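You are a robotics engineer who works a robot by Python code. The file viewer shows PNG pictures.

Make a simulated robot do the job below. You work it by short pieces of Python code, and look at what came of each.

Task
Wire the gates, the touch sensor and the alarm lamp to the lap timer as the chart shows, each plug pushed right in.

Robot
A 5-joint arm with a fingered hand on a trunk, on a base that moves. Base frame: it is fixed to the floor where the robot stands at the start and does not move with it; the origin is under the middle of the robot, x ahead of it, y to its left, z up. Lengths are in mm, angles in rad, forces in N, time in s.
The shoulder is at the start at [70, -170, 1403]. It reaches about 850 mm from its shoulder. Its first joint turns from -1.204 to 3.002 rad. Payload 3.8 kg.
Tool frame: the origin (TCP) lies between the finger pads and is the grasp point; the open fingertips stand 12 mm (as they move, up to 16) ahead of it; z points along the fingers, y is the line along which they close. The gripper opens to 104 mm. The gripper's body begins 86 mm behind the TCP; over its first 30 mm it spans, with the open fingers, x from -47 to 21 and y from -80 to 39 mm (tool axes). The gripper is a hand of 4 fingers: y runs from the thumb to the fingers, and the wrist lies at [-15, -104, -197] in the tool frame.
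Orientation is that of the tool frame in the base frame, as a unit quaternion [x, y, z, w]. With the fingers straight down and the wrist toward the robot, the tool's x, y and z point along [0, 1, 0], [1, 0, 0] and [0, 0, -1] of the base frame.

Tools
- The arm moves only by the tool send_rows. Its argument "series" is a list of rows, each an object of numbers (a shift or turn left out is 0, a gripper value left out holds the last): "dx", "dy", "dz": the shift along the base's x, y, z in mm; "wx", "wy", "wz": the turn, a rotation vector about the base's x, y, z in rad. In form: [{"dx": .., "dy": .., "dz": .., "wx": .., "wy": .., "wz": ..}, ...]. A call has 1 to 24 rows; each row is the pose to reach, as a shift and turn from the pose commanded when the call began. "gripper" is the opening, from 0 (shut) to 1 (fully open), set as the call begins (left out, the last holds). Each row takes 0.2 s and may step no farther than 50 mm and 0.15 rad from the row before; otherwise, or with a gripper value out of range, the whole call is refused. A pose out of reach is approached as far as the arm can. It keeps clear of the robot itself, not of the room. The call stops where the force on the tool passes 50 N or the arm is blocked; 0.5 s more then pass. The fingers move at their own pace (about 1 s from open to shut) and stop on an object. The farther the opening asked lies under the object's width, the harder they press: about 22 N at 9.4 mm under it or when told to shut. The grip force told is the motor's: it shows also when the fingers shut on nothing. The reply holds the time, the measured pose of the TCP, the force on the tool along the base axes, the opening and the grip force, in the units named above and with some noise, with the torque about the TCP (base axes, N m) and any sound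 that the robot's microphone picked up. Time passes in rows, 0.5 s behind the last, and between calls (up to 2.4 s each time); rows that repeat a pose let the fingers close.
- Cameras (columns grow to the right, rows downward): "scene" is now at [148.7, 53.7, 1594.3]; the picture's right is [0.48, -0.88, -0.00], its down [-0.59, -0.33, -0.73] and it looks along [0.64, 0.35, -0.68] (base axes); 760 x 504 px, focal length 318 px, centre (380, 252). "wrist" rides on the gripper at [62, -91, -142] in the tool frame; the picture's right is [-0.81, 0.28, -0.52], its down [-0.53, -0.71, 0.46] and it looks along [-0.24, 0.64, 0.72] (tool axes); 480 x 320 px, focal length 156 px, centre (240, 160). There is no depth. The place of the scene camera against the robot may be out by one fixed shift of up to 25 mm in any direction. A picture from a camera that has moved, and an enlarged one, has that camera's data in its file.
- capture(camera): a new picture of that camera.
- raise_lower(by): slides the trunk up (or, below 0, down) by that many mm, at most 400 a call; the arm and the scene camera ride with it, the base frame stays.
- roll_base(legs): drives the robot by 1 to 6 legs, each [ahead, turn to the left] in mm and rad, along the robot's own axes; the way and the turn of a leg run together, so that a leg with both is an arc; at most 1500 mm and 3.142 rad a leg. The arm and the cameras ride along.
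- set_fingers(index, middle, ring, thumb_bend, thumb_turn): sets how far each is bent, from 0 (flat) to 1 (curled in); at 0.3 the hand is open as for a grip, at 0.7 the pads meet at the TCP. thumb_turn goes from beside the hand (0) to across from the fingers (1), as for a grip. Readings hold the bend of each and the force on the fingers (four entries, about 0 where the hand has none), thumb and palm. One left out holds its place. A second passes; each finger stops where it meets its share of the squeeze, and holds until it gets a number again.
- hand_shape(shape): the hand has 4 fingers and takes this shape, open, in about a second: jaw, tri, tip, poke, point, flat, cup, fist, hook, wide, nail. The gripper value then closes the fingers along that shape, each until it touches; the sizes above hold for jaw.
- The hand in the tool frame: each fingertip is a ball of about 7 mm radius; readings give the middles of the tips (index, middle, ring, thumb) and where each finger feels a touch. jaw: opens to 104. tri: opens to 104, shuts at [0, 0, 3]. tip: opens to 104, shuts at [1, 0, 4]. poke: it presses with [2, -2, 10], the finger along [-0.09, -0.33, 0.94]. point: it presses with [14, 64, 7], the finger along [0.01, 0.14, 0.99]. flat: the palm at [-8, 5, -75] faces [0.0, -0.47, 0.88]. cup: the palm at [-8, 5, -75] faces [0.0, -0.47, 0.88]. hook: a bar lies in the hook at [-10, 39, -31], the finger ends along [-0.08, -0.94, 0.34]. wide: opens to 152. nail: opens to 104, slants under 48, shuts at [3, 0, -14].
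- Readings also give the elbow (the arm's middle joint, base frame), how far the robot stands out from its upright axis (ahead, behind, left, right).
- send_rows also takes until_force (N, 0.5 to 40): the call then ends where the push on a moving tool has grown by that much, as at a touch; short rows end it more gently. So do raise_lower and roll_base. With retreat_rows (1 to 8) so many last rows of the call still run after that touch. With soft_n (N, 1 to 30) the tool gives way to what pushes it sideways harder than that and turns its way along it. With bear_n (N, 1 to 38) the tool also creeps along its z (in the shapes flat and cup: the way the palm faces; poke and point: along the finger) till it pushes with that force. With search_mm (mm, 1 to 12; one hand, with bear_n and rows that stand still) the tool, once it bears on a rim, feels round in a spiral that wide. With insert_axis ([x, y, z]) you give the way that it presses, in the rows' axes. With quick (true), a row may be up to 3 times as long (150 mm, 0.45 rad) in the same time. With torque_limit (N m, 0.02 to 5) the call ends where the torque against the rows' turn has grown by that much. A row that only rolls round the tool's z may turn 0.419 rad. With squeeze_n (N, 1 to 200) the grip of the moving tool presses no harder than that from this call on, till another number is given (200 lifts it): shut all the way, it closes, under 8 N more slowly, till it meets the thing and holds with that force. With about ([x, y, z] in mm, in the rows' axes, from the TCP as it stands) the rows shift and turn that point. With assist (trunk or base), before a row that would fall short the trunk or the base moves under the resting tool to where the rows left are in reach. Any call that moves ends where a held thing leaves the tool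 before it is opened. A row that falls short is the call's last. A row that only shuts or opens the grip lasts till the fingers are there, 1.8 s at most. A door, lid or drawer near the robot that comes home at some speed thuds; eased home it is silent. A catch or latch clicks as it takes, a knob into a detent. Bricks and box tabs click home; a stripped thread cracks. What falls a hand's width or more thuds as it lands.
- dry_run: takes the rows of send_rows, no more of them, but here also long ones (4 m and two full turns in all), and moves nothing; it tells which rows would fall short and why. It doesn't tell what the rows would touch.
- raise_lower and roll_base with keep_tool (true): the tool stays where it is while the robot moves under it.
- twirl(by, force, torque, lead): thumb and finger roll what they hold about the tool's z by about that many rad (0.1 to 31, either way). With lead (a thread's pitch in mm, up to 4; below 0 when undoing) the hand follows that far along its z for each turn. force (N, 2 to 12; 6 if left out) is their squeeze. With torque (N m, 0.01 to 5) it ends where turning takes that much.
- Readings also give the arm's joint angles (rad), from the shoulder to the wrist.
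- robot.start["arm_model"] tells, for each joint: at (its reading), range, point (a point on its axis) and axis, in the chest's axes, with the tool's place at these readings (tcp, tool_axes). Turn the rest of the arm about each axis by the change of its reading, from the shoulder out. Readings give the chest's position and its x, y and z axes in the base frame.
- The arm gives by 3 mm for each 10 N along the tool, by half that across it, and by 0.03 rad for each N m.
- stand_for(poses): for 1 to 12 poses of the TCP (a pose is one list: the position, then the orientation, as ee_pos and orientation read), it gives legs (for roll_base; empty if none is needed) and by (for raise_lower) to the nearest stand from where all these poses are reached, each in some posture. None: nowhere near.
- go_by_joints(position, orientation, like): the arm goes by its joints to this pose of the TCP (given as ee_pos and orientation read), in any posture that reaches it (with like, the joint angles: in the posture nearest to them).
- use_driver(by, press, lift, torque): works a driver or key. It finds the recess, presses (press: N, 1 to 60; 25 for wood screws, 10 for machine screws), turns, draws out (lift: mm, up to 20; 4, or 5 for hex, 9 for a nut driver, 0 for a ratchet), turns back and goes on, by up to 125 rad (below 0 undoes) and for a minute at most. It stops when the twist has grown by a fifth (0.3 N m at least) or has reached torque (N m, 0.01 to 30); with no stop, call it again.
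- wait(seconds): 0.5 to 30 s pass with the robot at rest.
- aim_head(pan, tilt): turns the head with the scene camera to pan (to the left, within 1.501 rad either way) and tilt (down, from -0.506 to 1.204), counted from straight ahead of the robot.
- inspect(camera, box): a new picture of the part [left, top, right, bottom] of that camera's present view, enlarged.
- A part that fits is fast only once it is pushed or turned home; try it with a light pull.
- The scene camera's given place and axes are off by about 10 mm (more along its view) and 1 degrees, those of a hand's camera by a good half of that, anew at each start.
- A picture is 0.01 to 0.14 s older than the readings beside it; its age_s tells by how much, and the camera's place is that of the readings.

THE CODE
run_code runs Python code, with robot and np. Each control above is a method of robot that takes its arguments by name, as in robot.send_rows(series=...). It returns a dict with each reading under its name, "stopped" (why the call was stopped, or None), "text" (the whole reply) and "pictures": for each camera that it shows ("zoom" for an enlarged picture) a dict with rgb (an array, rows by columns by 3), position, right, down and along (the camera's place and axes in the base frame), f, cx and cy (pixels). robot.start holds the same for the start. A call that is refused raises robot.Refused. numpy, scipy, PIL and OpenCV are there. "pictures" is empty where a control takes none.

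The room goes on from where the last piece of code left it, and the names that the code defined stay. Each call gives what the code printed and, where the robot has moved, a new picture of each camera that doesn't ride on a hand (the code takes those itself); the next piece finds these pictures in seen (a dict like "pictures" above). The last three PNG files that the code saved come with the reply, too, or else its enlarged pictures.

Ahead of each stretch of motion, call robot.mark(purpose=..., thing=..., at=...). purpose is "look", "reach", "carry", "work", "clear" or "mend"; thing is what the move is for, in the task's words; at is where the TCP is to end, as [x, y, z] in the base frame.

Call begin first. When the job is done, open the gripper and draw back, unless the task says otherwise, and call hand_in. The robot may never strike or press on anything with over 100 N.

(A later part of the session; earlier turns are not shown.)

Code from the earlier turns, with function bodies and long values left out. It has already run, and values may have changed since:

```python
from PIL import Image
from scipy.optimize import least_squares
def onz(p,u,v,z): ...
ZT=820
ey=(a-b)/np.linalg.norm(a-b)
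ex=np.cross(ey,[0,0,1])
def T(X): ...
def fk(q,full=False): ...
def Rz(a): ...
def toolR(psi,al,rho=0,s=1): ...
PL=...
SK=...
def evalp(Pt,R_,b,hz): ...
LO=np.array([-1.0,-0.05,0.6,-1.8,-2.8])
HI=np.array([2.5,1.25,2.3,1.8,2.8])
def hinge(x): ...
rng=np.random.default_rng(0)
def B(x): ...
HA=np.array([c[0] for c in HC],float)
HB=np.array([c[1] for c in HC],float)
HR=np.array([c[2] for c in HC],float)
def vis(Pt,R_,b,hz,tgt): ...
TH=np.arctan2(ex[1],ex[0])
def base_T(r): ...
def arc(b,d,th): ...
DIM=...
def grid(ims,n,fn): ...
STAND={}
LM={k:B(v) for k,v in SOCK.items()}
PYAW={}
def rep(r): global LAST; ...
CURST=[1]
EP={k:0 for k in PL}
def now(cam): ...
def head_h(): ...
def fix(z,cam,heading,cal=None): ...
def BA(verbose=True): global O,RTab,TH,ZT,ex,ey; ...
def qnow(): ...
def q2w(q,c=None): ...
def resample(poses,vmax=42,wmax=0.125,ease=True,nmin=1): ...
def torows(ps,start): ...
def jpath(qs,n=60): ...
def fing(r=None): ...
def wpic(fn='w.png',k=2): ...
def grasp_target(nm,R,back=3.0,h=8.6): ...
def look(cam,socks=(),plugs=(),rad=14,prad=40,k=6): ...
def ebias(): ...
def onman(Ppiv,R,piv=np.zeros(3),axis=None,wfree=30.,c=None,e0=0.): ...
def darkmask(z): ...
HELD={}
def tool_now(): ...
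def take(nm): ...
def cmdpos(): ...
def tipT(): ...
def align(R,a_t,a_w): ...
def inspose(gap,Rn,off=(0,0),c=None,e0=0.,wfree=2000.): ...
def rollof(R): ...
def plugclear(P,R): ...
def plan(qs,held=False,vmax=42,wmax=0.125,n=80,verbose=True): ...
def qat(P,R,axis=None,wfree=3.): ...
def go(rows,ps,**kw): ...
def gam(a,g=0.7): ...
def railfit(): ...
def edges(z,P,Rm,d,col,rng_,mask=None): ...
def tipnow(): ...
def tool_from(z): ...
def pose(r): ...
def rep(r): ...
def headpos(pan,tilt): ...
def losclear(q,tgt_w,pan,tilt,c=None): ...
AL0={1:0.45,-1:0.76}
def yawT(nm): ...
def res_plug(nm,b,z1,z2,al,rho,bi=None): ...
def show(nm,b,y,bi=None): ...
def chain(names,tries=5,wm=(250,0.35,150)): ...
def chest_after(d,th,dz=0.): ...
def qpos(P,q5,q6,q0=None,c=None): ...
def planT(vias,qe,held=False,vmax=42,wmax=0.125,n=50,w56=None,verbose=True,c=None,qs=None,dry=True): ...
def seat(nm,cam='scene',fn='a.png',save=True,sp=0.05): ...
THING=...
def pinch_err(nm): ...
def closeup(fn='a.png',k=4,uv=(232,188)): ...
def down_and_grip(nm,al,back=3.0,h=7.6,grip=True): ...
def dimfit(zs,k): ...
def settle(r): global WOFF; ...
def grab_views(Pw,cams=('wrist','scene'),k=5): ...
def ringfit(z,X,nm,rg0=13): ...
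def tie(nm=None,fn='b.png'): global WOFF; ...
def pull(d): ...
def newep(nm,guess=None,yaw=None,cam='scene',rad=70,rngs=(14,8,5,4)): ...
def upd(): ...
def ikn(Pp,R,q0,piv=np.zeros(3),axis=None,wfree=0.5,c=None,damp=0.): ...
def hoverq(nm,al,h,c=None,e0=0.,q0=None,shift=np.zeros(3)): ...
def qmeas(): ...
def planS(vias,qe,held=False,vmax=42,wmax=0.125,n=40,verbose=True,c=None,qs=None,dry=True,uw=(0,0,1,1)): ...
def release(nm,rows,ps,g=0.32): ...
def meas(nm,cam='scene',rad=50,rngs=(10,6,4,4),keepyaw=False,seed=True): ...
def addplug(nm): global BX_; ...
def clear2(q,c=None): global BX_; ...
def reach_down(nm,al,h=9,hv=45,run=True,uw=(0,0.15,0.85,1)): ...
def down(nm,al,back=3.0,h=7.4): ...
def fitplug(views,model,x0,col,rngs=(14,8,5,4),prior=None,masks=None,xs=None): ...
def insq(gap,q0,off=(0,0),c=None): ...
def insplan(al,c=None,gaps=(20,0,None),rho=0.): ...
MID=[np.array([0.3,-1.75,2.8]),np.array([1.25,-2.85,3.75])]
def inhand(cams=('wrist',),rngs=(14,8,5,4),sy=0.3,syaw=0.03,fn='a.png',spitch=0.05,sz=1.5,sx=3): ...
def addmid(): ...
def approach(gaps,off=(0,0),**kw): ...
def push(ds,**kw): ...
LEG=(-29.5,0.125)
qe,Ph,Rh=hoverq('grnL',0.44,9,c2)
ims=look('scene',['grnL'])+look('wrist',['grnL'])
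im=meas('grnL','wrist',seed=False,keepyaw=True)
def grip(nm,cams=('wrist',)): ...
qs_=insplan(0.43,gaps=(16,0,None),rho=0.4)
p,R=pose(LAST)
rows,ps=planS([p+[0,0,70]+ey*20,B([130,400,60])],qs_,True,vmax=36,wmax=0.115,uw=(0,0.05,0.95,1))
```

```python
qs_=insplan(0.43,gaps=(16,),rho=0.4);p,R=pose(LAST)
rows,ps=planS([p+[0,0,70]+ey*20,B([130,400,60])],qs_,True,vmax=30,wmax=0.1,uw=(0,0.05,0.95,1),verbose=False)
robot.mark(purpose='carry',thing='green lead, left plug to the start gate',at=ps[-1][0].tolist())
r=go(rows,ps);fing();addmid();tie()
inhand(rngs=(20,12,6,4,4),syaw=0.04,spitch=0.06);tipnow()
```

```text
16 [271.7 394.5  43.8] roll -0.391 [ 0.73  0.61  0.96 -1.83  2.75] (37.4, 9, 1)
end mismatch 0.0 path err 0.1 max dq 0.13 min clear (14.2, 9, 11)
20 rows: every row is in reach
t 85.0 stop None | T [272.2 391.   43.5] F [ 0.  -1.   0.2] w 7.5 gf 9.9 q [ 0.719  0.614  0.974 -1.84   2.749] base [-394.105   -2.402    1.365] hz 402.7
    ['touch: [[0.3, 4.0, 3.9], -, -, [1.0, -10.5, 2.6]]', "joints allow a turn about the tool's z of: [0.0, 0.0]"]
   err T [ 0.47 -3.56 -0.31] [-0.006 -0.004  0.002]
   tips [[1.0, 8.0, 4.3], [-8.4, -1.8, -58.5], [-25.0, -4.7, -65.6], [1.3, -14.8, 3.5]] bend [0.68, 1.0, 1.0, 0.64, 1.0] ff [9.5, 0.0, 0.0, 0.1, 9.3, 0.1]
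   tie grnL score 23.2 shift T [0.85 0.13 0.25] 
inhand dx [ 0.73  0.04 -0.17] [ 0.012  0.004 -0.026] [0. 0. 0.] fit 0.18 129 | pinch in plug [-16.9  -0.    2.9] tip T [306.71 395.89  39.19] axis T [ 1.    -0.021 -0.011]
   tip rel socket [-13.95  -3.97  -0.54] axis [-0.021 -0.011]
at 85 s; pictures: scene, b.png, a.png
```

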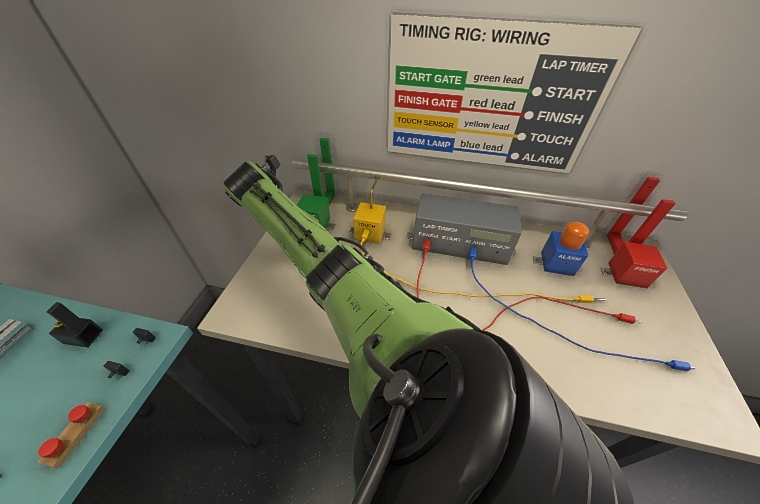

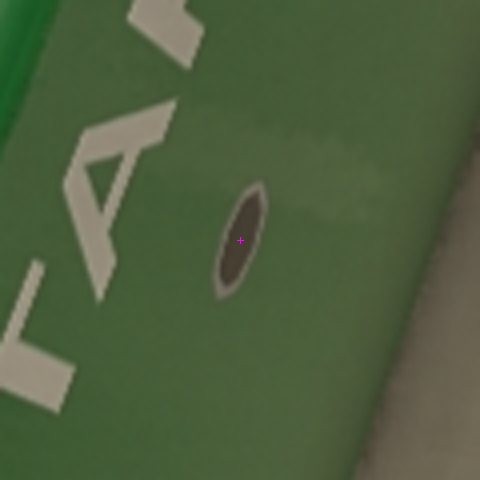

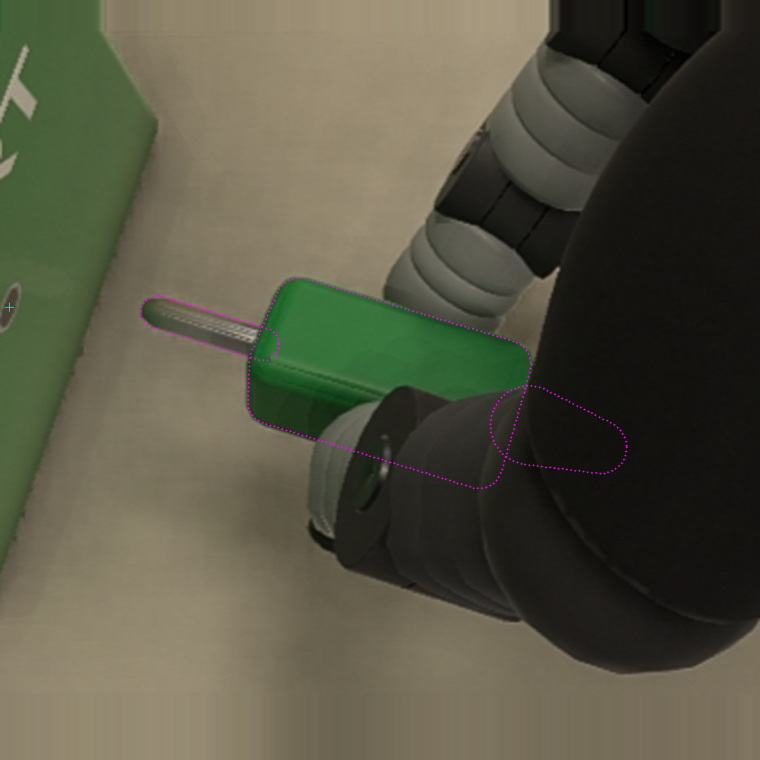

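```python
robot.mark(purpose='work',thing='green lead, left plug into the start gate',at=q2w(insq(-14.2,qnow()))[0].tolist())
approach([9,5,3.5]);addmid();tie();inhand(rngs=(6,4,4),syaw=0.015,spitch=0.015);tipnow()
```

```text
t 86.2 stop None | T [282.7 395.4  44.2] F [-0.7 -0.1  0.8] w 7.5 gf 9.9 q [ 0.737  0.623  0.934 -1.789  2.726] base [-394.013   -2.442    1.365] hz 402.7
    ['touch: [[1.0, 4.2, 3.6], -, -, [1.2, -9.9, 3.2]]', "joints allow a turn about the tool's z of: [0.0, 0.0]"]
   err T [-0.78  1.11  0.39] [ 0.004  0.001 -0.002]
   tips [[1.0, 8.0, 4.3], [-8.4, -1.8, -58.5], [-25.0, -4.7, -65.6], [1.3, -14.8, 3.5]] bend [0.68, 1.0, 1.0, 0.64, 1.0] ff [9.4, 0.1, 0.0, 0.0, 9.3, 0.0]
   tip rel socket [-4.28  1.06  0.38] axis [-0.002 -0.001]
   tie grnL score 13.6 shift T [ 0.59 -0.6   0.21] 
inhand dx [0.   0.04 0.03] [ 0.014  0.001 -0.001] [0. 0. 0.] fit 0.14 126 | pinch in plug [-16.8  -0.    2.9] tip T [316.97 400.33  40.34] axis T [ 1.    -0.002 -0.002]
   tip rel socket [-3.69  0.47  0.61] axis [-0.002 -0.002]
at 86 s; pictures: scene, b.png, a.png
```

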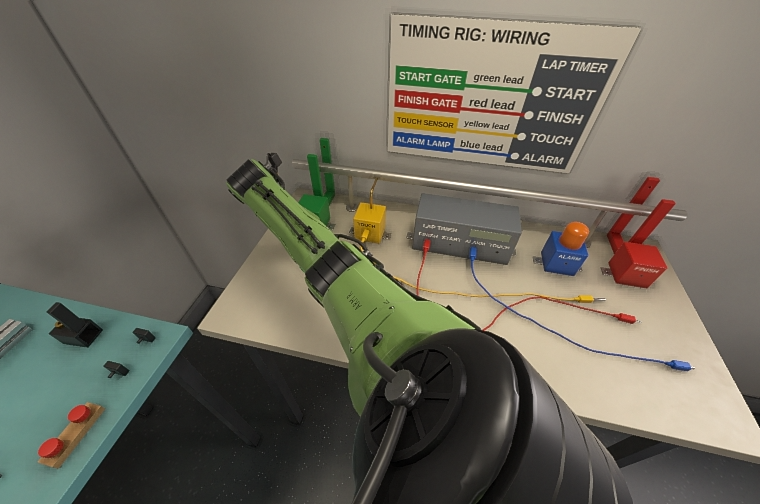

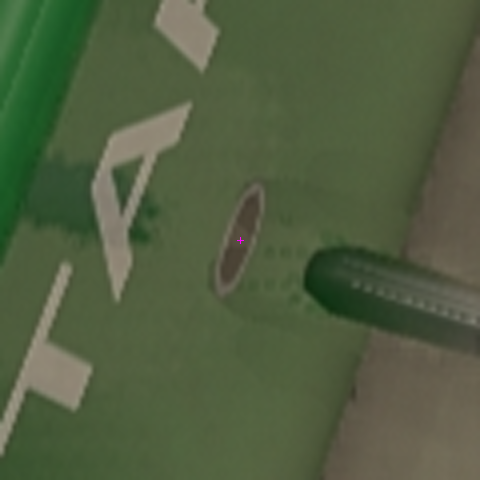

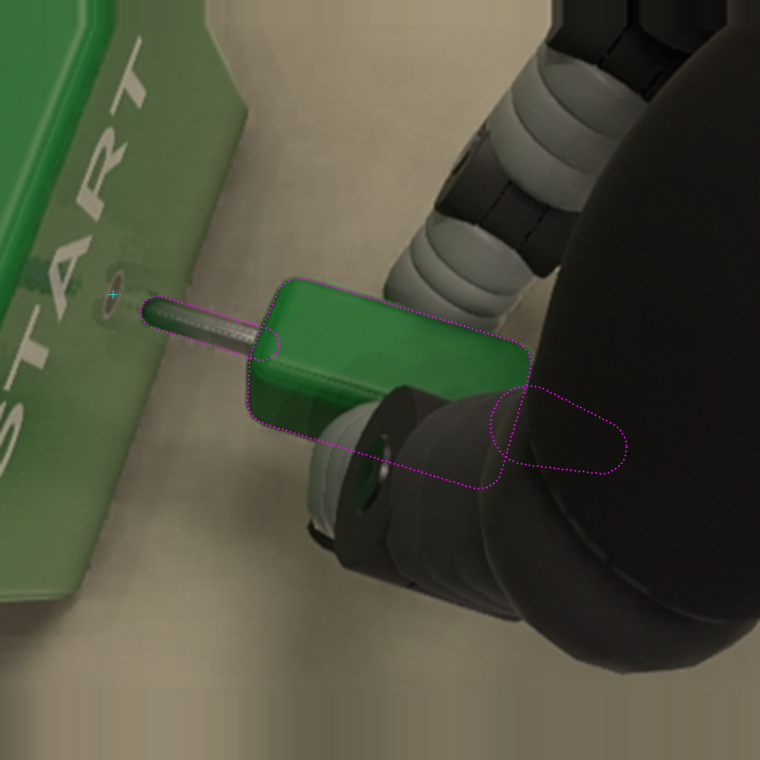

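```python
def insert(off=(0,0),extra=9.0):
    Lp=DIM[HELD['col']]['Lp'];g0=-tipnow()[0];gs=[g for g in (2,0.5,-1,-2.5) if g<g0-0.8]+list(np.arange(-4.5,-Lp+1,-2.2 if Lp<20 else -3.5))
    t=approach(gs,off=off,until_force=5)
    if t[0]<min(Lp*0.42,6): print('STOPPED EARLY');closeup();return False
    d=Lp-t[0]+extra;ds=list(np.arange(2.3,d-2,2.3))+[d-1,d];t=push(ds,until_force=19);closeup();return 'snap' in LAST['text']
print(insert(off=(0.1,0.2)))
```

```text
tip rel socket [-3.69  0.47  0.61] axis [-0.002 -0.002]
t 88.3 stop None | T [295.  396.3  43.1] F [-3.7 -0.3 -0.1] w 7.9 gf 22.4 q [ 0.771  0.634  0.862 -1.738  2.707] base [-394.683   -2.479    1.365] hz 402.7
    ['touch: [[1.0, 4.3, 3.7], -, -, [1.0, -9.5, 3.3]]', "joints allow a turn about the tool's z of: [0.0, 0.0]"]
   err T [-3.11  1.96 -0.76] [ 0.001  0.004 -0.001]
   tips [[1.0, 8.0, 4.3], [-8.4, -1.8, -58.5], [-25.0, -4.7, -65.6], [1.8, -14.5, 2.4]] bend [0.68, 1.0, 1.0, 0.64, 1.0] ff [20.2, 0.1, 0.0, 0.1, 19.3, 0.1]
   tip rel socket [ 7.98  2.04 -0.69] axis [-0.001 -0.004]
t 90.2 stop None | T [305.  396.3  43.4] F [-14.7  -3.1   0.6] w 7.7 gf 21.7 q [ 0.808  0.642  0.785 -1.682  2.686] base [-396.782   -1.792    1.365] hz 402.4
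    ['touch: [[0.7, 5.9, 3.5], -, -, [-1.0, -8.0, 2.2]]', "joints allow a turn about the tool's z of: [0.0, 0.0]", 'heard: snap']
   tips [[1.4, 10.0, 3.3], [-8.4, -1.8, -58.5], [-25.0, -4.7, -65.6], [-1.8, -12.0, 1.8]] bend [0.67, 1.0, 1.0, 0.64, 1.0] ff [23.1, 0.0, 0.0, 0.0, 21.0, 0.1]
   tip rel socket [17.97  2.27 -0.38] axis [ 0.004 -0.006]
True
at 90 s; pictures: scene, a.png
```

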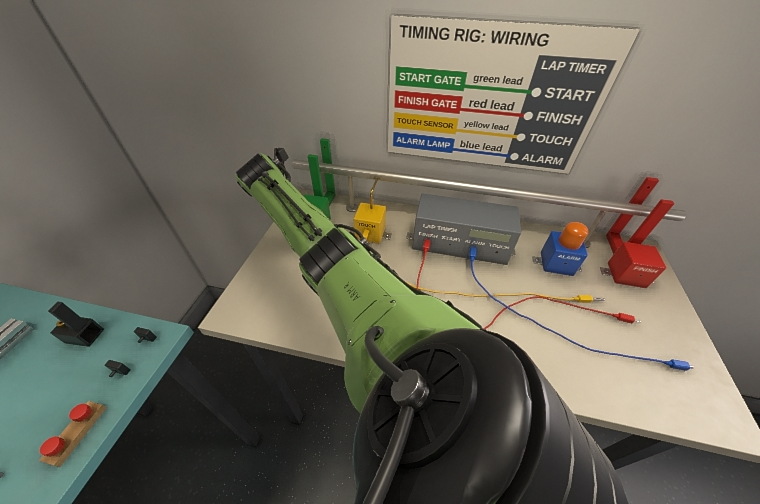

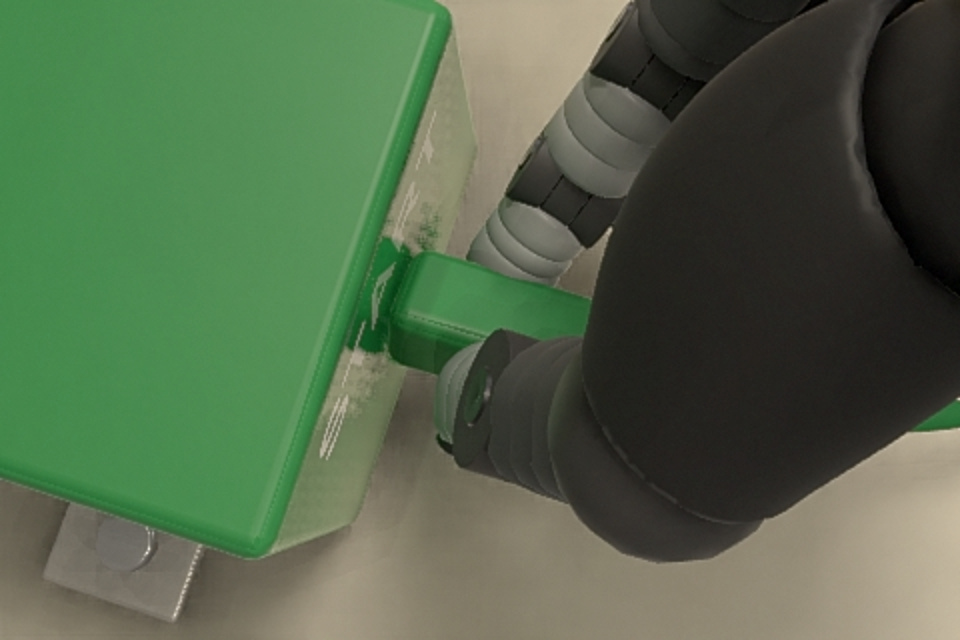

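```python
pull(12.3);addplug('grnL');wpic(k=3);closeup()
```

```text
t 91.4 stop None | T [302.8 396.5  43.8] F [ 4.4  0.4 -0.3] w 7.0 gf 22.0 q [ 0.785  0.639  0.836 -1.716  2.698] base [-393.595   -3.493    1.364] hz 402.7
    ['mean force: [3.09, 2.75, -0.28]', 'touch: [[0.0, 5.1, 4.1], -, -, [-0.1, -9.4, 2.8]]', "joints allow a turn about the tool's z of: [0.0, 0.0]"]
   tips [[1.2, 8.7, 4.0], [-8.4, -1.8, -58.5], [-25.0, -4.7, -65.6], [-0.1, -14.0, 1.7]] bend [0.68, 1.0, 1.0, 0.64, 1.0] ff [20.6, 0.0, 0.0, 0.0, 20.8, 0.0]
   tip rel socket [15.74  2.24  0.13] axis [-0.    -0.002]
   mean force T [ 3.9  1.3 -0.3]
at 91 s; pictures: scene, w.png, a.png
```

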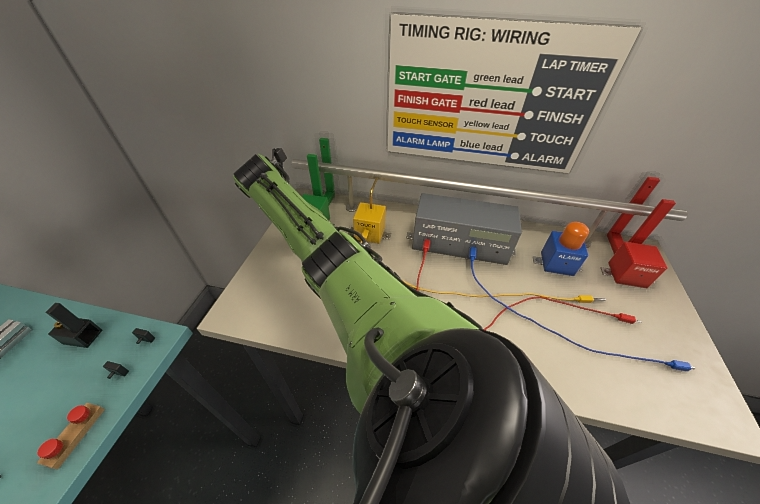

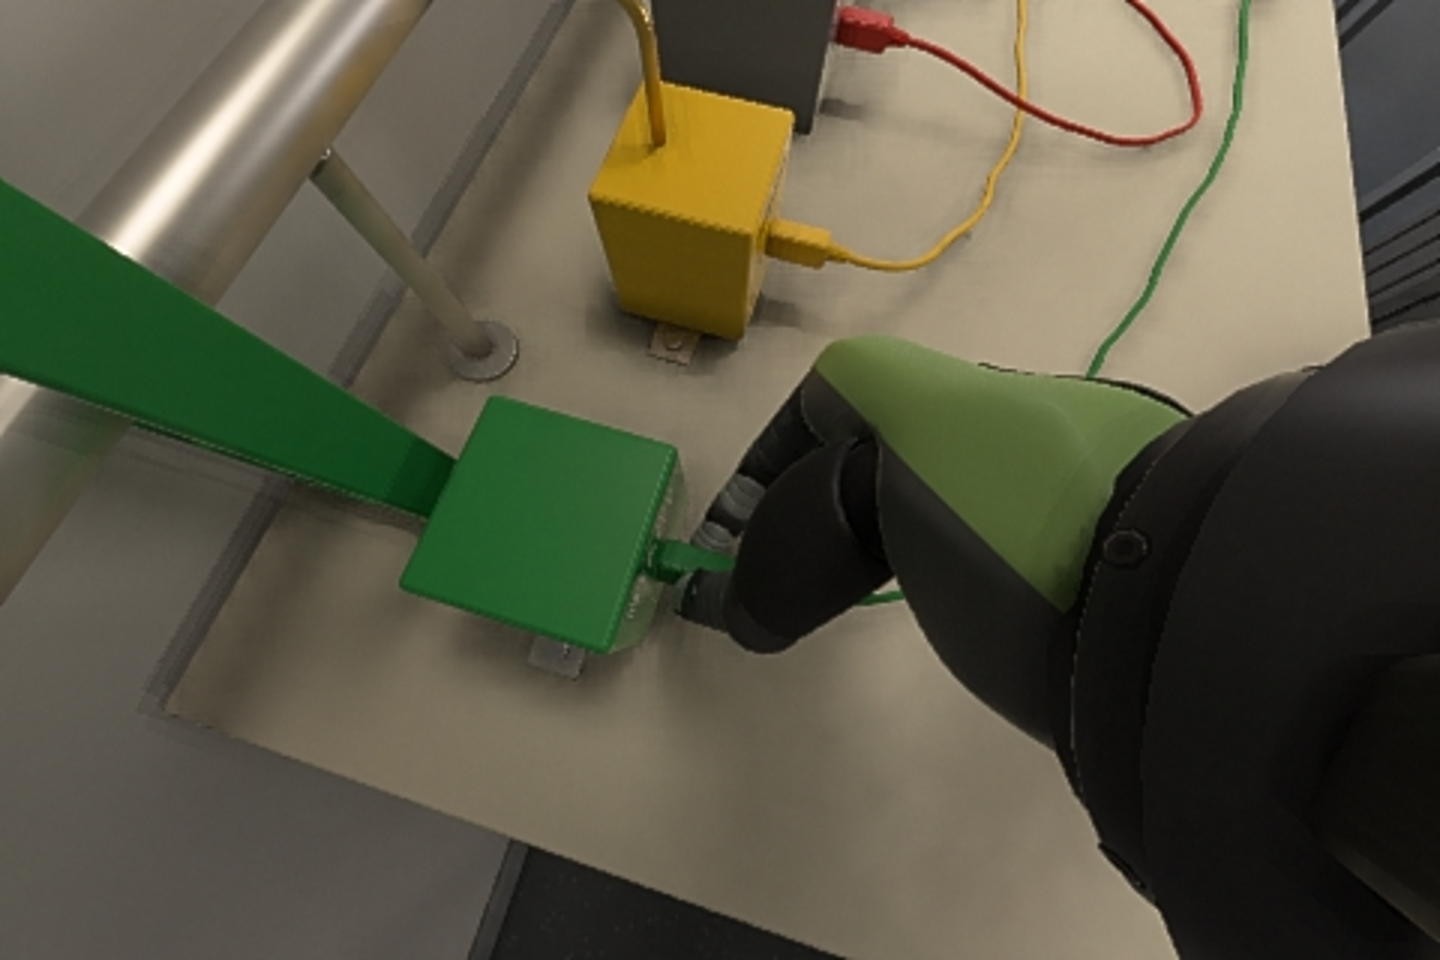

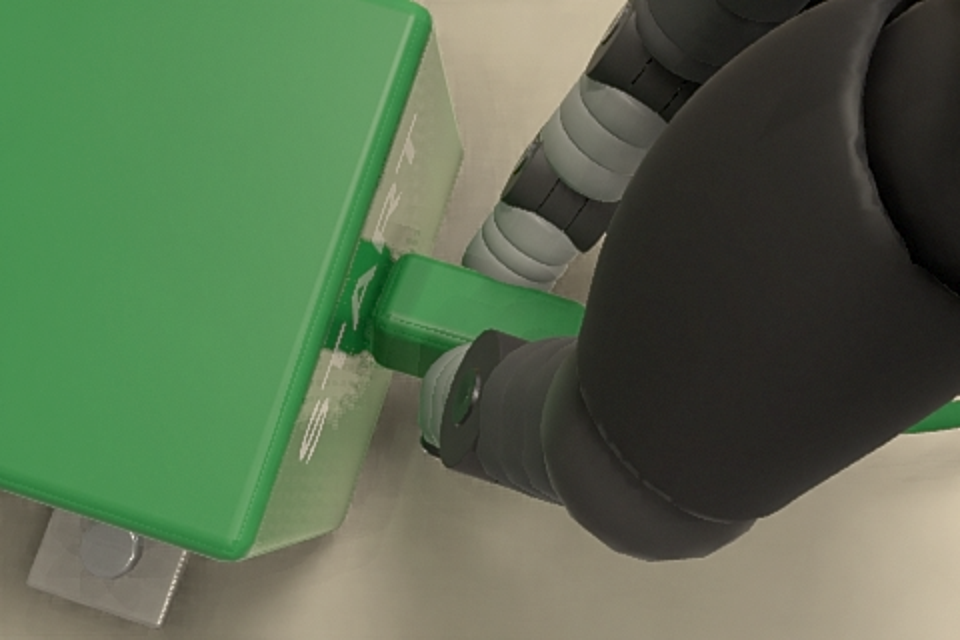

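```python
Wn=fix(now('wrist')[0],'wrist',head_h())
print([T(onz(Wn,u/3,v/3,ZT+2)).round(0) for u,v in [(1245,2),(1235,120),(1180,225),(1095,372)]])
EP['grnR']+=1;k=f"PgrnR{EP['grnR']}";LM[k]=B([55,-130,6.6]);PYAW[k]=TH-1.6;upd()
AL0[-1]=0.82
def res_R(nm,b,z1,z2,al,rho):
    v=vis((SK[nm][0]-45,SK[nm][1],43),toolR(0,al,rho,-1),b,z2,(SK[nm][0]-14,SK[nm][1],40))
    return np.r_[res_plug(nm,b,z1,z2,al,rho),np.nan_to_num(np.r_[hinge(6-v[:-2])/10,hinge(15-v[-2:])/25],nan=5),hinge(-560-b[1])/15]
def best1(nm,tries=14):
    sols=[]
    for k in range(tries):
        x0=[-400,np.clip(PL[nm][1]*.5+SK[nm][1]*.5+rng.uniform(-300,200),-550,130),rng.uniform(0.6,1.7),rng.uniform(420,640),rng.uniform(420,640),0.82,0]
        s=least_squares(lambda x:res_R(nm,x[:3],*x[3:]),x0,x_scale=[100,100,.3,100,100,.1,.2],max_nfev=50);sols.append((s.cost,s.x))
    sols.sort(key=lambda a:a[0]);last=-1
    for c,x in sols:
        if c-last>0.2 and c<sols[0][0]+6: print(round(c,1),end='');show(nm,x[:3],x[3:]);last=c
for nm in ['grnR','yelR','redR','bluR']: best1(nm)
```

```text
[array([ 56., -92.,   2.]), array([65., 29.,  2.]), array([ 97., 127.,   2.]), array([139., 240.,   2.])]
3.1   grnR base [-347.14 -420.48    1.95] [621.83 626.14   0.86  -0.32] qp [-0.03  0.53  0.91 -1.8   1.42] 0.0 qi [-0.12  0.82  0.6  -0.36  0.1 ] 0.0 [-0.9 -0.4 -1.4] vis -26.0
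5.3   grnR base [-467.32 -119.08    1.4 ] [535.95 599.05   0.82  -0.14] qp [-0.59  0.75  1.7  -1.81  1.35] 0.0 qi [-0.33  0.9   0.84  0.06  0.05] 0.0 [-2.9 -1.4  1.3] vis -10.0
5.5   grnR base [-472.5  -141.92    1.43] [539.59 600.89   0.83  -0.11] qp [-0.54  0.74  1.65 -1.81  1.32] 0.0 qi [-0.27  0.88  0.75  0.1   0.04] 0.0 [-3.1 -1.4  1.4] vis -10.0
6.2   grnR base [-485.2  -226.77    1.5 ] [545.66 548.01   0.79   0.01] qp [-0.36  0.71  1.5  -1.82  1.27] 0.0 qi [-0.29  0.98  0.82  0.07  0.26] 0.0 [-3.3 -2.1  1.4] vis -10.0
3.0   yelR base [-349.98 -157.37    1.07] [459.27 547.06   0.83  -0.19] qp [-0.72  1.09  1.87 -1.55  1.16] 0.0 qi [-0.5   0.89  1.65 -0.44 -0.13] 0.0 [-1.7 -1.7  0.4] vis -9.0
4.4   yelR base [-351.95 -197.95    0.97] [392.31 482.13   0.82   0.12] qp [-0.44  1.05  2.03 -1.77  0.87] 0.0 qi [-0.41  0.9   1.74 -0.31 -0.  ] 0.0 [-1.8 -2.5  0.9] vis -10.0
5.6   redR base [-395.02 -212.42    1.1 ] [518.72 630.78   0.81  -0.5 ] qp [-0.47  0.88  1.51 -1.55  1.12] 0.0 qi [-0.65  0.9   0.95  0.1  -0.22] 0.0 [-2.9 -0.4  2.1] vis -5.0
3.7   bluR base [-348.89 -562.73    1.79] [621.68 660.3    0.85  -0.49] qp [-0.4   0.57  1.24 -1.7   1.43] 0.0 qi [-0.25  0.76  0.83 -0.5  -0.04] -0.0 [-1.1 -0.4 -1.3] vis -25.0
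3.9   bluR base [-423.54 -312.45    1.22] [505.12 602.94   0.84  -0.2 ] qp [-0.76  0.91  1.8  -1.67  1.32] 0.0 qi [-0.41  0.86  1.14 -0.11 -0.11] 0.0 [-2.2 -1.2  0.8] vis -11.0
at 91 s; pictures: none, as the robot has not moved
```

```python
def chainR(names,tries=6,wm=(400,0.6,200),init=None):
    b0,hz0=base_T(LAST);sols=[];n=len(names)
    def bases(x):
        b=arc(b0,x[-2],x[-1]);o=[]
        for i in range(n): b=arc(b,x[6*i],x[6*i+1]);o.append(b)
        return o
    def f(x):
        o=[[x[-2]/100,x[-1]/0.25]];zp=hz0
        for i,(nm,b) in enumerate(zip(names,bases(x))):
            o+=[res_R(nm,b,*x[6*i+2:6*i+6]),[x[6*i]/wm[0],x[6*i+1]/wm[1],(x[6*i+2]-zp)/wm[2]]];zp=x[6*i+3]
        return np.concatenate(o)
    G={'grnR':(-440,-130,1.35,540,590,-.1),'yelR':(-380,-170,1.1,470,550,-.2),'redR':(-395,-220,1.1,520,630,-.5),'bluR':(-423,-312,1.22,505,600,-.2)}
    for k in range(tries):
        b=b0;x0=[]
        for nm in names:
            g=np.array(G[nm])+rng.normal(0,1,6)*[0,25,.05,20,20,0]*(k>0);d=(g[1]-b[1])/np.sin((g[2]+b[2])/2);x0+=[d,g[2]-b[2],g[3],g[4],.82,g[5]];b=arc(b,d,g[2]-b[2])
        s=least_squares(f,np.r_[x0,0,0],x_scale=np.r_[np.tile([100,.3,100,100,.1,.2],n),100,.3],max_nfev=40);sols.append((s.cost,s.x))
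    c,x=min(sols,key=lambda a:a[0]);print(names,'cost',round(c,2),[round(float(s[0]),1) for s in sols],'pre-leg',x[-2:].round(2))
    for i,(nm,b) in enumerate(zip(names,bases(x))): print('  leg',x[6*i:6*i+2].round(2),end='');show(nm,b,x[6*i+2:6*i+6])
    return x
x=chainR(['grnR','redR','yelR','bluR'],3);x=chainR(['grnR','yelR','redR','bluR'],3)
```

```text
['grnR', 'redR', 'yelR', 'bluR'] cost 23.43 [23.7, 23.6, 23.4] pre-leg [-30.28  -0.09]
  leg [-131.38    0.25]   grnR base [-423.03 -162.01    1.53] [556.72 660.17   0.77  -0.2 ] qp [-0.62  0.66  1.72 -1.83  1.47] 0.0 qi [-0.24  0.77  0.65  0.05 -0.01] 0.001 [-2.6 -1.1  1. ] vis -20.0
  leg [-116.56   -0.32]   redR base [-446.31 -275.72    1.21] [523.91 610.61   0.84  -0.46] qp [-0.29  0.86  1.25 -1.5   1.03] 0.0 qi [-0.62  0.94  0.86  0.13 -0.11] 0.0 [-3.4 -0.6  2.3] vis -9.0
  leg [146.5   -0.09]   yelR base [-388.53 -141.15    1.12] [491.1  579.48   0.83  -0.2 ] qp [-0.72  1.06  1.65 -1.36  1.18] 0.0 qi [-0.47  0.88  1.4  -0.25 -0.13] 0.0 [-2.  -1.4  0.7] vis -10.0
  leg [-152.67    0.13]   bluR base [-445.71 -282.58    1.25] [532.67 611.7    0.85  -0.24] qp [-0.79  0.89  1.63 -1.5   1.36] 0.0 qi [-0.41  0.88  0.97  0.01 -0.1 ] 0.0 [-2.6 -1.1  1.2] vis -11.0
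['grnR', 'yelR', 'redR', 'bluR'] cost 23.13 [23.7, 23.1, 23.2] pre-leg [-29.6   -0.14]
  leg [-100.64    0.25]   grnR base [-423.7  -129.87    1.47] [543.54 660.24   0.77  -0.2 ] qp [-0.68  0.69  1.8  -1.83  1.48] 0.0 qi [-0.27  0.77  0.69  0.07 -0.03] 0.001 [-2.6 -1.   1.1] vis -16.0
  leg [-171.87   -0.1 ]   yelR base [-448.57 -299.86    1.38] [521.64 593.97   0.84  -0.06] qp [-0.36  0.91  1.23 -1.33  1.  ] 0.0 qi [-0.19  0.82  0.91 -0.04 -0.06] 0.0 [-2.3 -1.2  0.5] vis -10.0
  leg [96.5  -0.26]   redR base [-417.85 -208.67    1.12] [523.58 614.41   0.83  -0.52] qp [-0.42  0.88  1.39 -1.49  1.09] 0.0 qi [-0.66  0.94  0.91  0.12 -0.19] 0.0 [-3.2 -0.3  2.3] vis -6.0
  leg [-29.84   0.06]   bluR base [-430.2  -235.83    1.17] [515.74 607.39   0.84  -0.26] qp [-0.9   0.96  1.73 -1.49  1.42] 0.0 qi [-0.48  0.89  1.07 -0.01 -0.12] 0.0 [-2.5 -1.1  1.4] vis -11.0
at 91 s; pictures: none, as the robot has not moved
```

```python
p,R=pose(LAST);qe=ikn(p+[0,0,50]-ex*45-ey*5,R,qmeas())
rows,ps=planS([p+[0,0,35]-ex*15],qe,verbose=False);print(qe)
r=release('grnL',rows,ps)
robot.mark(purpose='reach',thing=THING['grnR'],at=(pose(LAST)[0]+[0,0,140]).tolist())
r=rep(robot.raise_lower(by=140));wpic()
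Image.fromarray(meas('grnR','wrist',rad=150)).save('a.png')
```

```text
end mismatch 0.013 path err 0.01 max dq 0.02 min clear (-4.0, 9, 16)
4 rows: every row is in reach
[ 0.523  0.662  1.411 -1.897  2.817]
t 94.8 stop None | T [254.5 391.   92.8] F [ 0.3 -0.5 -0.6] w 32.1 gf 0.1 q [ 0.497  0.663  1.449 -1.902  2.836] base [-394.733   -1.586    1.365] hz 401.9
    ["joints allow a turn about the tool's z of: [0.0, 0.0]"]
   err T [-3.41 -0.57 -0.94] [-0.001 -0.003 -0.003]
t 97.0 stop None | T [254.9 390.6 232.3] F [-0.5  0.4 -0.3] w 32.1 gf 0.1 q [ 0.501  0.661  1.442 -1.897  2.834] base [-394.299   -1.338    1.365] hz 542.8
grnR wrist T [  52.6 -120.4    6.6] moved [-2.4  9.6  0. ] yaw -1.727 fit 0.5 60
at 97 s; pictures: scene, w.png, a.png
```

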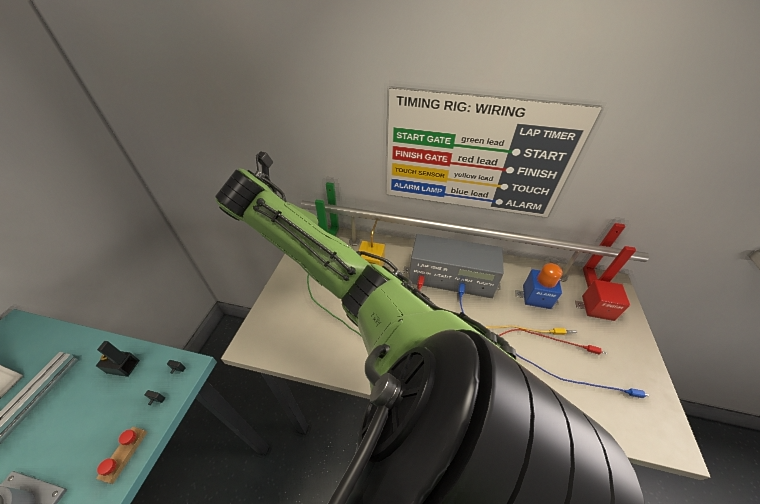

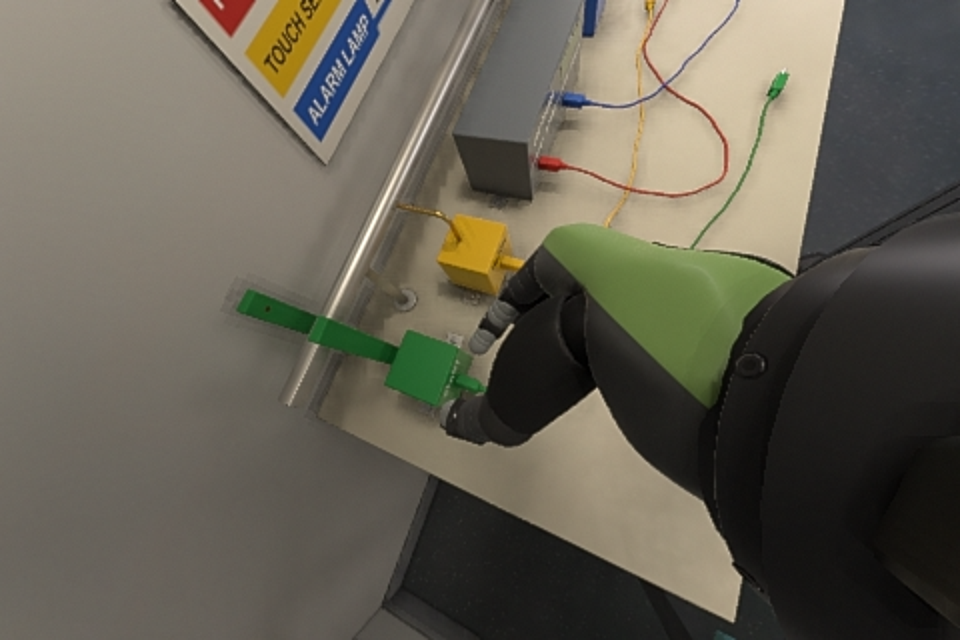

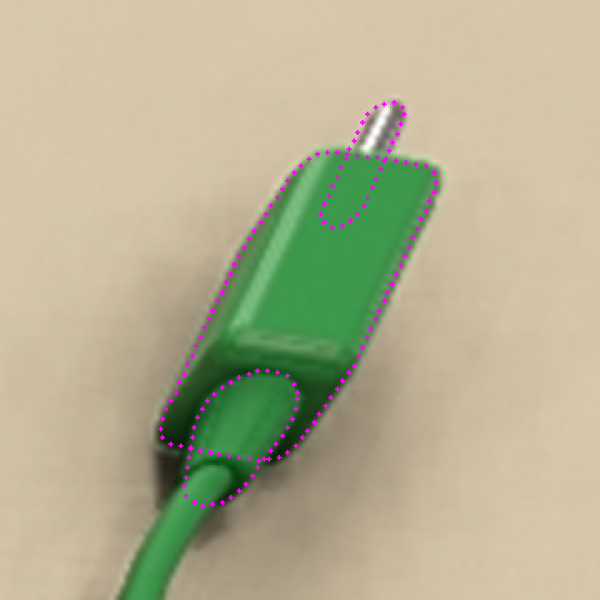

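```python
PAN,TILT=-1.148,0.8
t25=np.linspace(0,1,12)[:,None,None]
def insinfo(nm,b,hz,al,rho,gap,pan=None):
    pan=PAN if pan is None else pan;Lp=DIM[nm[:3]]['Lp'];R_=toolR(0,al,rho,-1);tip=np.array([321-gap,SK[nm][1],39.7]);Pt=tip-np.array([Lp+18,0,0])-R_@np.array([0,0,3.5])+[0,0,2.5]
    q,e,g=evalp(Pt,R_,b,hz)
    if np.isnan(e): return None
    Rb=Rz(b[2]);o=np.array([b[0],b[1],hz]);_,_,pts,_=fk(q,True);pts=pts@Rb.T+o;C=Rb@headpos(pan,TILT)+o
    A=np.vstack([Pt+HA@R_.T,pts[1],pts[2]]);Bq=np.vstack([Pt+HB@R_.T,pts[2],pts[3]]);r_=np.r_[HR,68,45]
    S=A*(1-t25)+Bq*t25-tip;d=(C-tip)/np.linalg.norm(C-tip);a_=np.maximum(S@d,0);v=(np.linalg.norm(S-a_[...,None]*d,axis=-1)-r_).min(0)
    return q,e,g,v
def res_ins(nm,b,hz,al,r1,r2,pan=None):
    o=[];Lp=DIM[nm[:3]]['Lp']
    for rho,gap in ((r1,8),(r2,-Lp-4)):
        I=insinfo(nm,b,hz,al,rho,gap,pan)
        if I is None: return np.full(45,8+np.hypot(b[0]-321,b[1]-SK[nm][1])/50+hz/50)
        q,e,g,v=I;o+=[[e/0.003,rho/0.45],g/[0.004,0.005,0.005],hinge(LO-q)/0.05,hinge(q-HI)/0.05]
        if gap==8: o+=[hinge(np.r_[[12]*11,20,20]-v)/6]
    o+=[[(r1-r2)/(Lp+12)/0.004,hinge(hz-665)/5]];return np.nan_to_num(np.concatenate(o),nan=20)
def res_pick(nm,b,hz,al):
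    q,e,g=evalp((PL[nm][0],PL[nm][1],12),toolR(yawT(nm),al,0,-1),b,hz)
    if np.isnan(e): return np.full(16,8+np.hypot(b[0]-PL[nm][0],b[1]-PL[nm][1])/50+hz/50)
    return np.nan_to_num(np.r_[e/0.004,g/0.008,hinge(LO-q)/0.05,hinge(q-HI)/0.05,hinge(hz-665)/5,hinge(380-hz)/20],nan=20)
def res_base(b): return np.array([hinge(b[0]+350)/12,hinge(b[1]-130)/15,hinge(-560-b[1])/15])
for nm in ['grnR','yelR','redR','bluR']:
  for pan in (-1.148,-0.7):
    sols=[]
    for k in range(8):
        x0=[-380,SK[nm][1]+rng.uniform(-300,200),rng.uniform(0.5,1.5),rng.uniform(450,650),0,0]
        s=least_squares(lambda x:np.r_[res_ins(nm,x[:3],x[3],0.84,x[4],x[5],pan),res_base(x)],x0,x_scale=[100,100,.3,100,.2,.2],max_nfev=40);sols.append((s.cost,s.x))
    sols.sort(key=lambda a:a[0]);last=-1
    for c,x in sols:
        if c-last>0.3 and c<sols[0][0]+3: I=insinfo(nm,x[:3],x[3],0.84,x[4],8,pan);print(nm,pan,round(c,1),x.round(2),I[0].round(2),(I[2]*1000).round(1),I[3].round());last=c
```

```text
Traceback (most recent call last):
  File "code94", line 32, in <module>
    if c-last>0.3 and c<sols[0][0]+3: I=insinfo(nm,x[:3],x[3],0.84,x[4],8,pan);print(nm,pan,round(c,1),x.round(2),I[0].round(2),(I[2]*1000).round(1),I[3].round());last=c
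                                                                                                                  ~^^^
TypeError: 'NoneType' object is not subscriptable
at 97 s; pictures: none, as the robot has not moved
```

```python
_ri,_rk=res_ins,res_pick
def res_ins(*a):
    v=_ri(*a);return v*30 if np.all(v==v[0]) else v
def res_pick(*a):
    v=_rk(*a);return v*30 if np.all(v==v[0]) else v
for nm in ['grnR','yelR','redR','bluR']:
  for pan in (-1.148,-0.7):
    sols=[]
    for k in range(8):
        x0=[-380,SK[nm][1]+rng.uniform(-200,200),rng.uniform(0.6,1.4),rng.uniform(480,620),0,0]
        s=least_squares(lambda x:np.r_[res_ins(nm,x[:3],x[3],0.84,x[4],x[5],pan),res_base(x)],x0,x_scale=[100,100,.3,100,.2,.2],max_nfev=50);sols.append((s.cost,s.x))
    sols.sort(key=lambda a:a[0]);last=-1
    for c,x in sols:
        if c-last>0.5 and c<min(sols[0][0]+3,100): I=insinfo(nm,x[:3],x[3],0.84,x[4],8,pan);print(nm,pan,round(c,1),x.round(2),I[0].round(2),(I[2]*1000).round(1),I[3].round());last=c
```

```text
grnR -1.148 1.6 [-341.82 -344.62    1.01  609.78    0.15    0.01] [ 0.39  0.19  0.75 -0.03 -0.76] [-1.3  0.5 -0. ] [  8.  38.  12.  24.  49.  25.  20.  13.  25.  18. 110.  68.  37.]
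grnR -1.148 2.6 [-346.14  -80.23    1.05  611.52   -0.1     0.06] [-0.3   0.62  1.39 -0.25 -0.4 ] [-1.6 -0.6  0.1] [  9.  33.   4.  18.  46.  23.  16.   8.  25.  18. 110.  30.  42.]
grnR -0.7 1.4 [-341.55 -308.17    1.01  633.63    0.07   -0.06] [ 0.34  0.21  0.76 -0.06 -0.79] [-1.3  0.5 -0. ] [  8.  37.  10.  23.  48.  24.  19.  12.  25.  18. 110.  96.  38.]
grnR -0.7 2.8 [-345.78   -4.96    1.04  619.45   -0.26   -0.11] [-0.42  0.7   1.42 -0.31 -0.4 ] [-1.7 -0.7  0.2] [  8.  33.   4.  18.  46.  23.  16.   8.  25.  18. 110.  47.  42.]
yelR -1.148 0.3 [-348.05 -428.7     0.83  593.97    0.01   -0.08] [ 0.4   0.04  0.88 -0.27 -1.02] [-1.1  1.  -0. ] [ 11.  47.  26.  37.  62.  38.  34.  26.  32.  29. 110.  78.  27.]
yelR -0.7 0.3 [-348.18 -430.81    0.81  587.72    0.01   -0.08] [ 0.42  0.01  0.88 -0.29 -1.05] [-1.1  1.  -0. ] [ 11.  46.  24.  35.  61.  38.  33.  24.  32.  29. 112. 115.  30.]
redR -1.148 2.6 [-346.47 -515.78    1.05  610.78   -0.09    0.07] [-0.29  0.61  1.39 -0.25 -0.4 ] [-1.6 -0.6  0.1] [  9.  33.   4.  18.  46.  23.  16.   8.  25.  18. 110.  31.  42.]
redR -1.148 4.2 [-335.05 -565.34    1.04  666.34   -0.18   -0.37] [-0.05  0.41  1.12 -0.25 -0.7 ] [-1.4  0.2 -0.2] [  3.  37.  13.  25.  50.  25.  21.  15.  23.  17. 106.  34.  28.]
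redR -0.7 2.8 [-345.76 -436.15    1.04  619.34   -0.26   -0.1 ] [-0.41  0.7   1.42 -0.31 -0.4 ] [-1.7 -0.7  0.2] [  8.  33.   4.  18.  46.  23.  16.   8.  25.  18. 110.  48.  42.]
redR -0.7 3.6 [-335.72 -564.78    1.04  666.22   -0.19   -0.37] [-0.04  0.41  1.12 -0.27 -0.71] [-1.4  0.2 -0.2] [  5.  36.  11.  23.  49.  24.  19.  13.  24.  17. 108.  66.  32.]
bluR -1.148 2.4 [-337.93 -560.46    1.04  649.17    0.07   -0.06] [ 0.31  0.25  0.71  0.01 -0.74] [-1.4  0.4  0. ] [  6.  36.   9.  22.  46.  22.  17.  11.  22.  15. 109.  57.  36.]
bluR -1.148 3.7 [-345.25 -337.47    1.05  623.92   -0.11    0.03] [-0.3   0.62  1.33 -0.21 -0.41] [-1.6 -0.6  0.2] [  7.  31.   2.  16.  43.  20.  13.   7.  23.  15. 109.  27.  42.]
bluR -0.7 2.3 [-337.87 -543.26    1.02  657.27    0.01   -0.1 ] [ 0.3   0.25  0.72 -0.03 -0.79] [-1.4  0.5 -0. ] [  6.  35.   8.  21.  46.  21.  16.  11.  22.  15. 108.  89.  37.]
bluR -0.7 4.0 [-344.51 -257.19    1.04  628.33   -0.28   -0.14] [-0.42  0.71  1.38 -0.27 -0.41] [-1.7 -0.7  0.3] [  7.  31.   2.  15.  43.  20.  13.   7.  23.  15. 108.  44.  42.]
at 97 s; pictures: none, as the robot has not moved
```

```python
def solve_plug(nm,b0,hz0,carry,pre=False,tries=10,show_=2):
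    sols=[]
    def unpack(x):
        b=arc(b0,x[9],x[10]) if pre else b0;bp=arc(b,x[0],x[1]);return bp,(arc(bp,x[2],x[3]) if carry else bp)
    def f(x):
        bp,bi=unpack(x);o=[res_pick(nm,bp,x[4],x[6]),res_ins(nm,bi,x[5],x[6],x[7],x[8]),res_base(bp),res_base(bi),[(x[6]-0.84)/0.03,x[0]/400,x[1]/0.6,x[2]/300,x[3]/0.5,(x[4]-hz0)/200,(x[5]-x[4])/200,x[9]/150,x[10]/0.4]]
        if pre: o.append(res_base(arc(b0,x[9],x[10])))
        return np.concatenate(o)
    for k in range(tries):
        yp=PL[nm][1]+rng.uniform(-250,150);hp=rng.uniform(1.0,1.6);d1=(yp-b0[1])/np.sin((hp+b0[2])/2);bp=arc(b0,d1,hp-b0[2])
        yi=SK[nm][1]+rng.choice([-110,-330])+rng.normal(0,30);d2=(yi-bp[1])/np.sin((1.05+hp)/2)
        x0=[d1,hp-b0[2],d2*carry,(1.05-hp)*carry,rng.uniform(480,600),600,.84,0,0,0,0]
        s=least_squares(f,x0,x_scale=[100,.3,100,.3,100,100,.1,.2,.2,100,.3],max_nfev=60);sols.append((s.cost,s.x))
    sols.sort(key=lambda a:a[0]);last=-1;n=0
    for c,x in sols:
        if c-last>0.5 and c<200 and n<show_:
            bp,bi=unpack(x);I=insinfo(nm,bi,x[5],x[6],x[7],8);ep=evalp((PL[nm][0],PL[nm][1],12),toolR(yawT(nm),x[6],0,-1),bp,x[4]);last=c;n+=1
            print(nm,'carry' if carry else 'same','pre' if pre else '',round(c,1),x.round(2).tolist(),'\n     bp',bp.round(2),ep[0].round(2),'bi',bi.round(2),I[0].round(2),(I[2]*1000).round(1),'vis',I[3][[0,1,2,3,6,7,11,12]].round())
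    return sols[0][1],unpack(sols[0][1])
b,hz=base_T(LAST)
for carry in (0,1):
    for pre in (False,True): solve_plug('grnR',b,hz,carry,pre)
```

```text
grnR same  12.5 [93.41, -0.31, 0.0, 0.0, 447.13, 637.18, 0.8, -0.33, -0.15, 0.0, 0.0] 
     bp [-361.45   85.71    1.06] [-1.04  0.94  2.25 -1.93  1.59] bi [-361.45   85.71    1.06] [-0.54  0.81  1.27 -0.13 -0.27] [-2.  -0.9  1. ] vis [ 4. 30.  1. 15. 15.  8.  9. 36.]
Traceback (most recent call last):
  File "code96", line 22, in <module>
    for pre in (False,True): solve_plug('grnR',b,hz,carry,pre)
                             ~~~~~~~~~~^^^^^^^^^^^^^^^^^^^^^^^
  File "code96", line 18, in solve_plug
    print(nm,'carry' if carry else 'same','pre' if pre else '',round(c,1),x.round(2).tolist(),'\n     bp',bp.round(2),ep[0].round(2),'bi',bi.round(2),I[0].round(2),(I[2]*1000).round(1),'vis',I[3][[0,1,2,3,6,7,11,12]].round())
                                                                                                                                                      ~^^^
TypeError: 'NoneType' object is not subscriptable
at 97 s; pictures: none, as the robot has not moved
```

```python
def res_ins(nm,b,hz,*a):
    v=_ri(nm,b,hz,*a);return np.full(len(v),300+np.hypot(b[0]-200,b[1]-SK[nm][1])/5+abs(hz-450)/5) if np.all(v==v[0]) else v
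def res_pick(nm,b,hz,*a):
    v=_rk(nm,b,hz,*a);return np.full(len(v),300+np.hypot(b[0]-PL[nm][0],b[1]-PL[nm][1])/5+abs(hz-450)/5) if np.all(v==v[0]) else v
for carry in (0,1):
    for pre in (False,True): solve_plug('grnR',b,hz,carry,pre)
```

```text
grnR same  12.5 [93.41, -0.31, 0.0, -0.0, 447.13, 637.18, 0.8, -0.33, -0.15, 0.0, 0.0] 
     bp [-361.45   85.71    1.06] [-1.04  0.94  2.25 -1.93  1.59] bi [-361.45   85.71    1.06] [-0.54  0.81  1.27 -0.13 -0.27] [-2.  -0.9  1. ] vis [ 4. 30.  1. 15. 15.  8.  9. 36.]
grnR same pre 7.2 [-2.03, -0.6, 0.0, -0.0, 454.55, 598.17, 0.85, -0.36, -0.18, 133.05, 0.21] 
     bp [-381.21  128.86    0.98] [-1.03  1.    2.15 -1.84  1.52] bi [-381.21  128.86    0.98] [-0.6   0.92  1.34 -0.14 -0.26] [-2.3 -1.2  1.5] vis [ 7. 31.  2. 16. 15.  7. 17. 41.]
grnR carry  3.8 [-8.64, 0.05, 122.86, -0.49, 550.13, 593.99, 0.86, -0.33, -0.18, 0.0, 0.0] 
     bp [-395.86   -9.84    1.41] [-0.83  0.65  1.78 -1.8   1.55] bi [-348.4   102.16    0.93] [-0.57  0.86  1.49 -0.25 -0.34] [-2.  -1.2  1. ] vis [ 9. 34.  5. 19. 16.  8. 19. 43.]
grnR carry  4.3 [-203.47, 0.29, 183.17, -0.61, 617.17, 614.2, 0.86, -0.17, -0.01, 0.0, 0.0] 
     bp [-406.75 -203.71    1.65] [-0.37  0.53  1.29 -1.8   1.46] bi [-367.    -27.82    1.04] [-0.36  0.7   1.34 -0.2  -0.37] [-1.7 -0.8  0.4] vis [ 8. 33.  4. 18. 16.  8. 25. 42.]
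grnR carry pre 3.8 [-102.35, 0.03, 153.08, -0.57, 586.59, 604.62, 0.86, -0.28, -0.12, 20.08, 0.14] 
     bp [-396.8   -83.67    1.54] [-0.66  0.57  1.59 -1.8   1.53] bi [-349.13   59.61    0.96] [-0.51  0.79  1.46 -0.24 -0.37] [-1.9 -1.   0.7] vis [ 9. 34.  5. 19. 16.  8. 20. 43.]
grnR carry pre 15.0 [-112.59, 0.1, -365.79, 0.08, 624.88, 596.27, 0.87, -0.41, -0.29, 48.78, 0.17] 
     bp [-387.38  -65.52    1.63] [-0.68  0.49  1.42 -1.66  1.6 ] bi [-352.48 -429.55    1.7 ] [ 0.19  0.71  0.74 -0.62 -0.35] [-0.9  0.9 -1.7] vis [10. 40. 37. 38. 30. 31. 31. -9.]
at 97 s; pictures: none, as the robot has not moved
```

```python
for al in (0.8,0.84,0.88):
    for h in (0,60): q,P,R=hoverq('grnR',al,h)
qe,Ph,Rh=hoverq('grnR',0.85,55,shift=ex*10);p,R=pose(LAST)
rows,ps=planS([B([190,250,215]),B([110,-60,150])],qe,uw=(0,0.1,0.9,1))
```

```text
hover turn [ 0.004  0.002 -0.002] [-0.85  0.68  1.85 -1.79  1.57]
hover turn [ 0.024 -0.076  0.083] [-1.02  0.81  2.1  -1.89  1.72]
hover turn [ 0.014  0.007 -0.007] [-0.82  0.67  1.83 -1.81  1.54]
hover turn [ 0.059 -0.075  0.09 ] [-1.02  0.81  2.1  -1.89  1.71]
hover turn [ 0.027  0.011 -0.012] [-0.8   0.66  1.81 -1.83  1.51]
hover turn [ 0.093 -0.073  0.096] [-1.02  0.81  2.1  -1.89  1.7 ]
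hover turn [ 0.036 -0.073  0.091] [-0.98  0.81  2.05 -1.89  1.67]
   [255. 391. 232.] (126.1, 5, 7)  [ 0.49  0.67  1.45 -1.89  2.84] z [ 0.56  0.46 -0.68] y [ 0.15 -0.87 -0.47]
   [229. 329. 223.] (131.5, 4, 6)  [ 0.15  0.78  1.8  -1.89  2.88] z [ 0.6   0.49 -0.63] y [ 0.34 -0.87 -0.35]
   [203. 256. 210.] (134.3, 5, 6)  [-0.21  0.93  2.05 -1.9   2.88] z [ 0.58  0.46 -0.67] y [ 0.53 -0.84 -0.12]
   [176. 177. 193.] (155.5, 5, 0)  [-0.59  1.11  2.21 -1.9   2.88] z [ 0.53  0.35 -0.77] y [ 0.69 -0.71  0.16]
   [150.  98. 172.] (154.0, 9, 11)  [-0.94  1.26  2.31 -1.9   2.88] z [ 0.47  0.16 -0.87] y [ 0.79 -0.51  0.34]
   [124.  24. 147.] (128.3, 9, 11)  [-1.06  1.2   2.31 -1.93  2.49] z [ 0.36 -0.2  -0.91] y [ 0.89 -0.23  0.4 ]
   [100. -41. 120.] (104.0, 9, 11)  [-1.06  1.06  2.25 -1.93  1.99] z [ 0.22 -0.53 -0.82] y [0.97 0.01 0.25]
   [ 79. -90.  91.] (77.1, 9, 11)  [-1.04  0.91  2.15 -1.9   1.79] z [ 0.1  -0.66 -0.74] y [ 0.99 -0.01  0.14]
   [  63. -114.   67.] (53.4, 9, 11)  [-0.98  0.81  2.05 -1.89  1.67] z [ 0.   -0.72 -0.69] y [ 1.   -0.07  0.07]
end mismatch 0.001 path err 0.98 max dq 0.13 min clear (53.4, 9, 11)
23 rows: every row is in reach
at 97 s; pictures: scene
```

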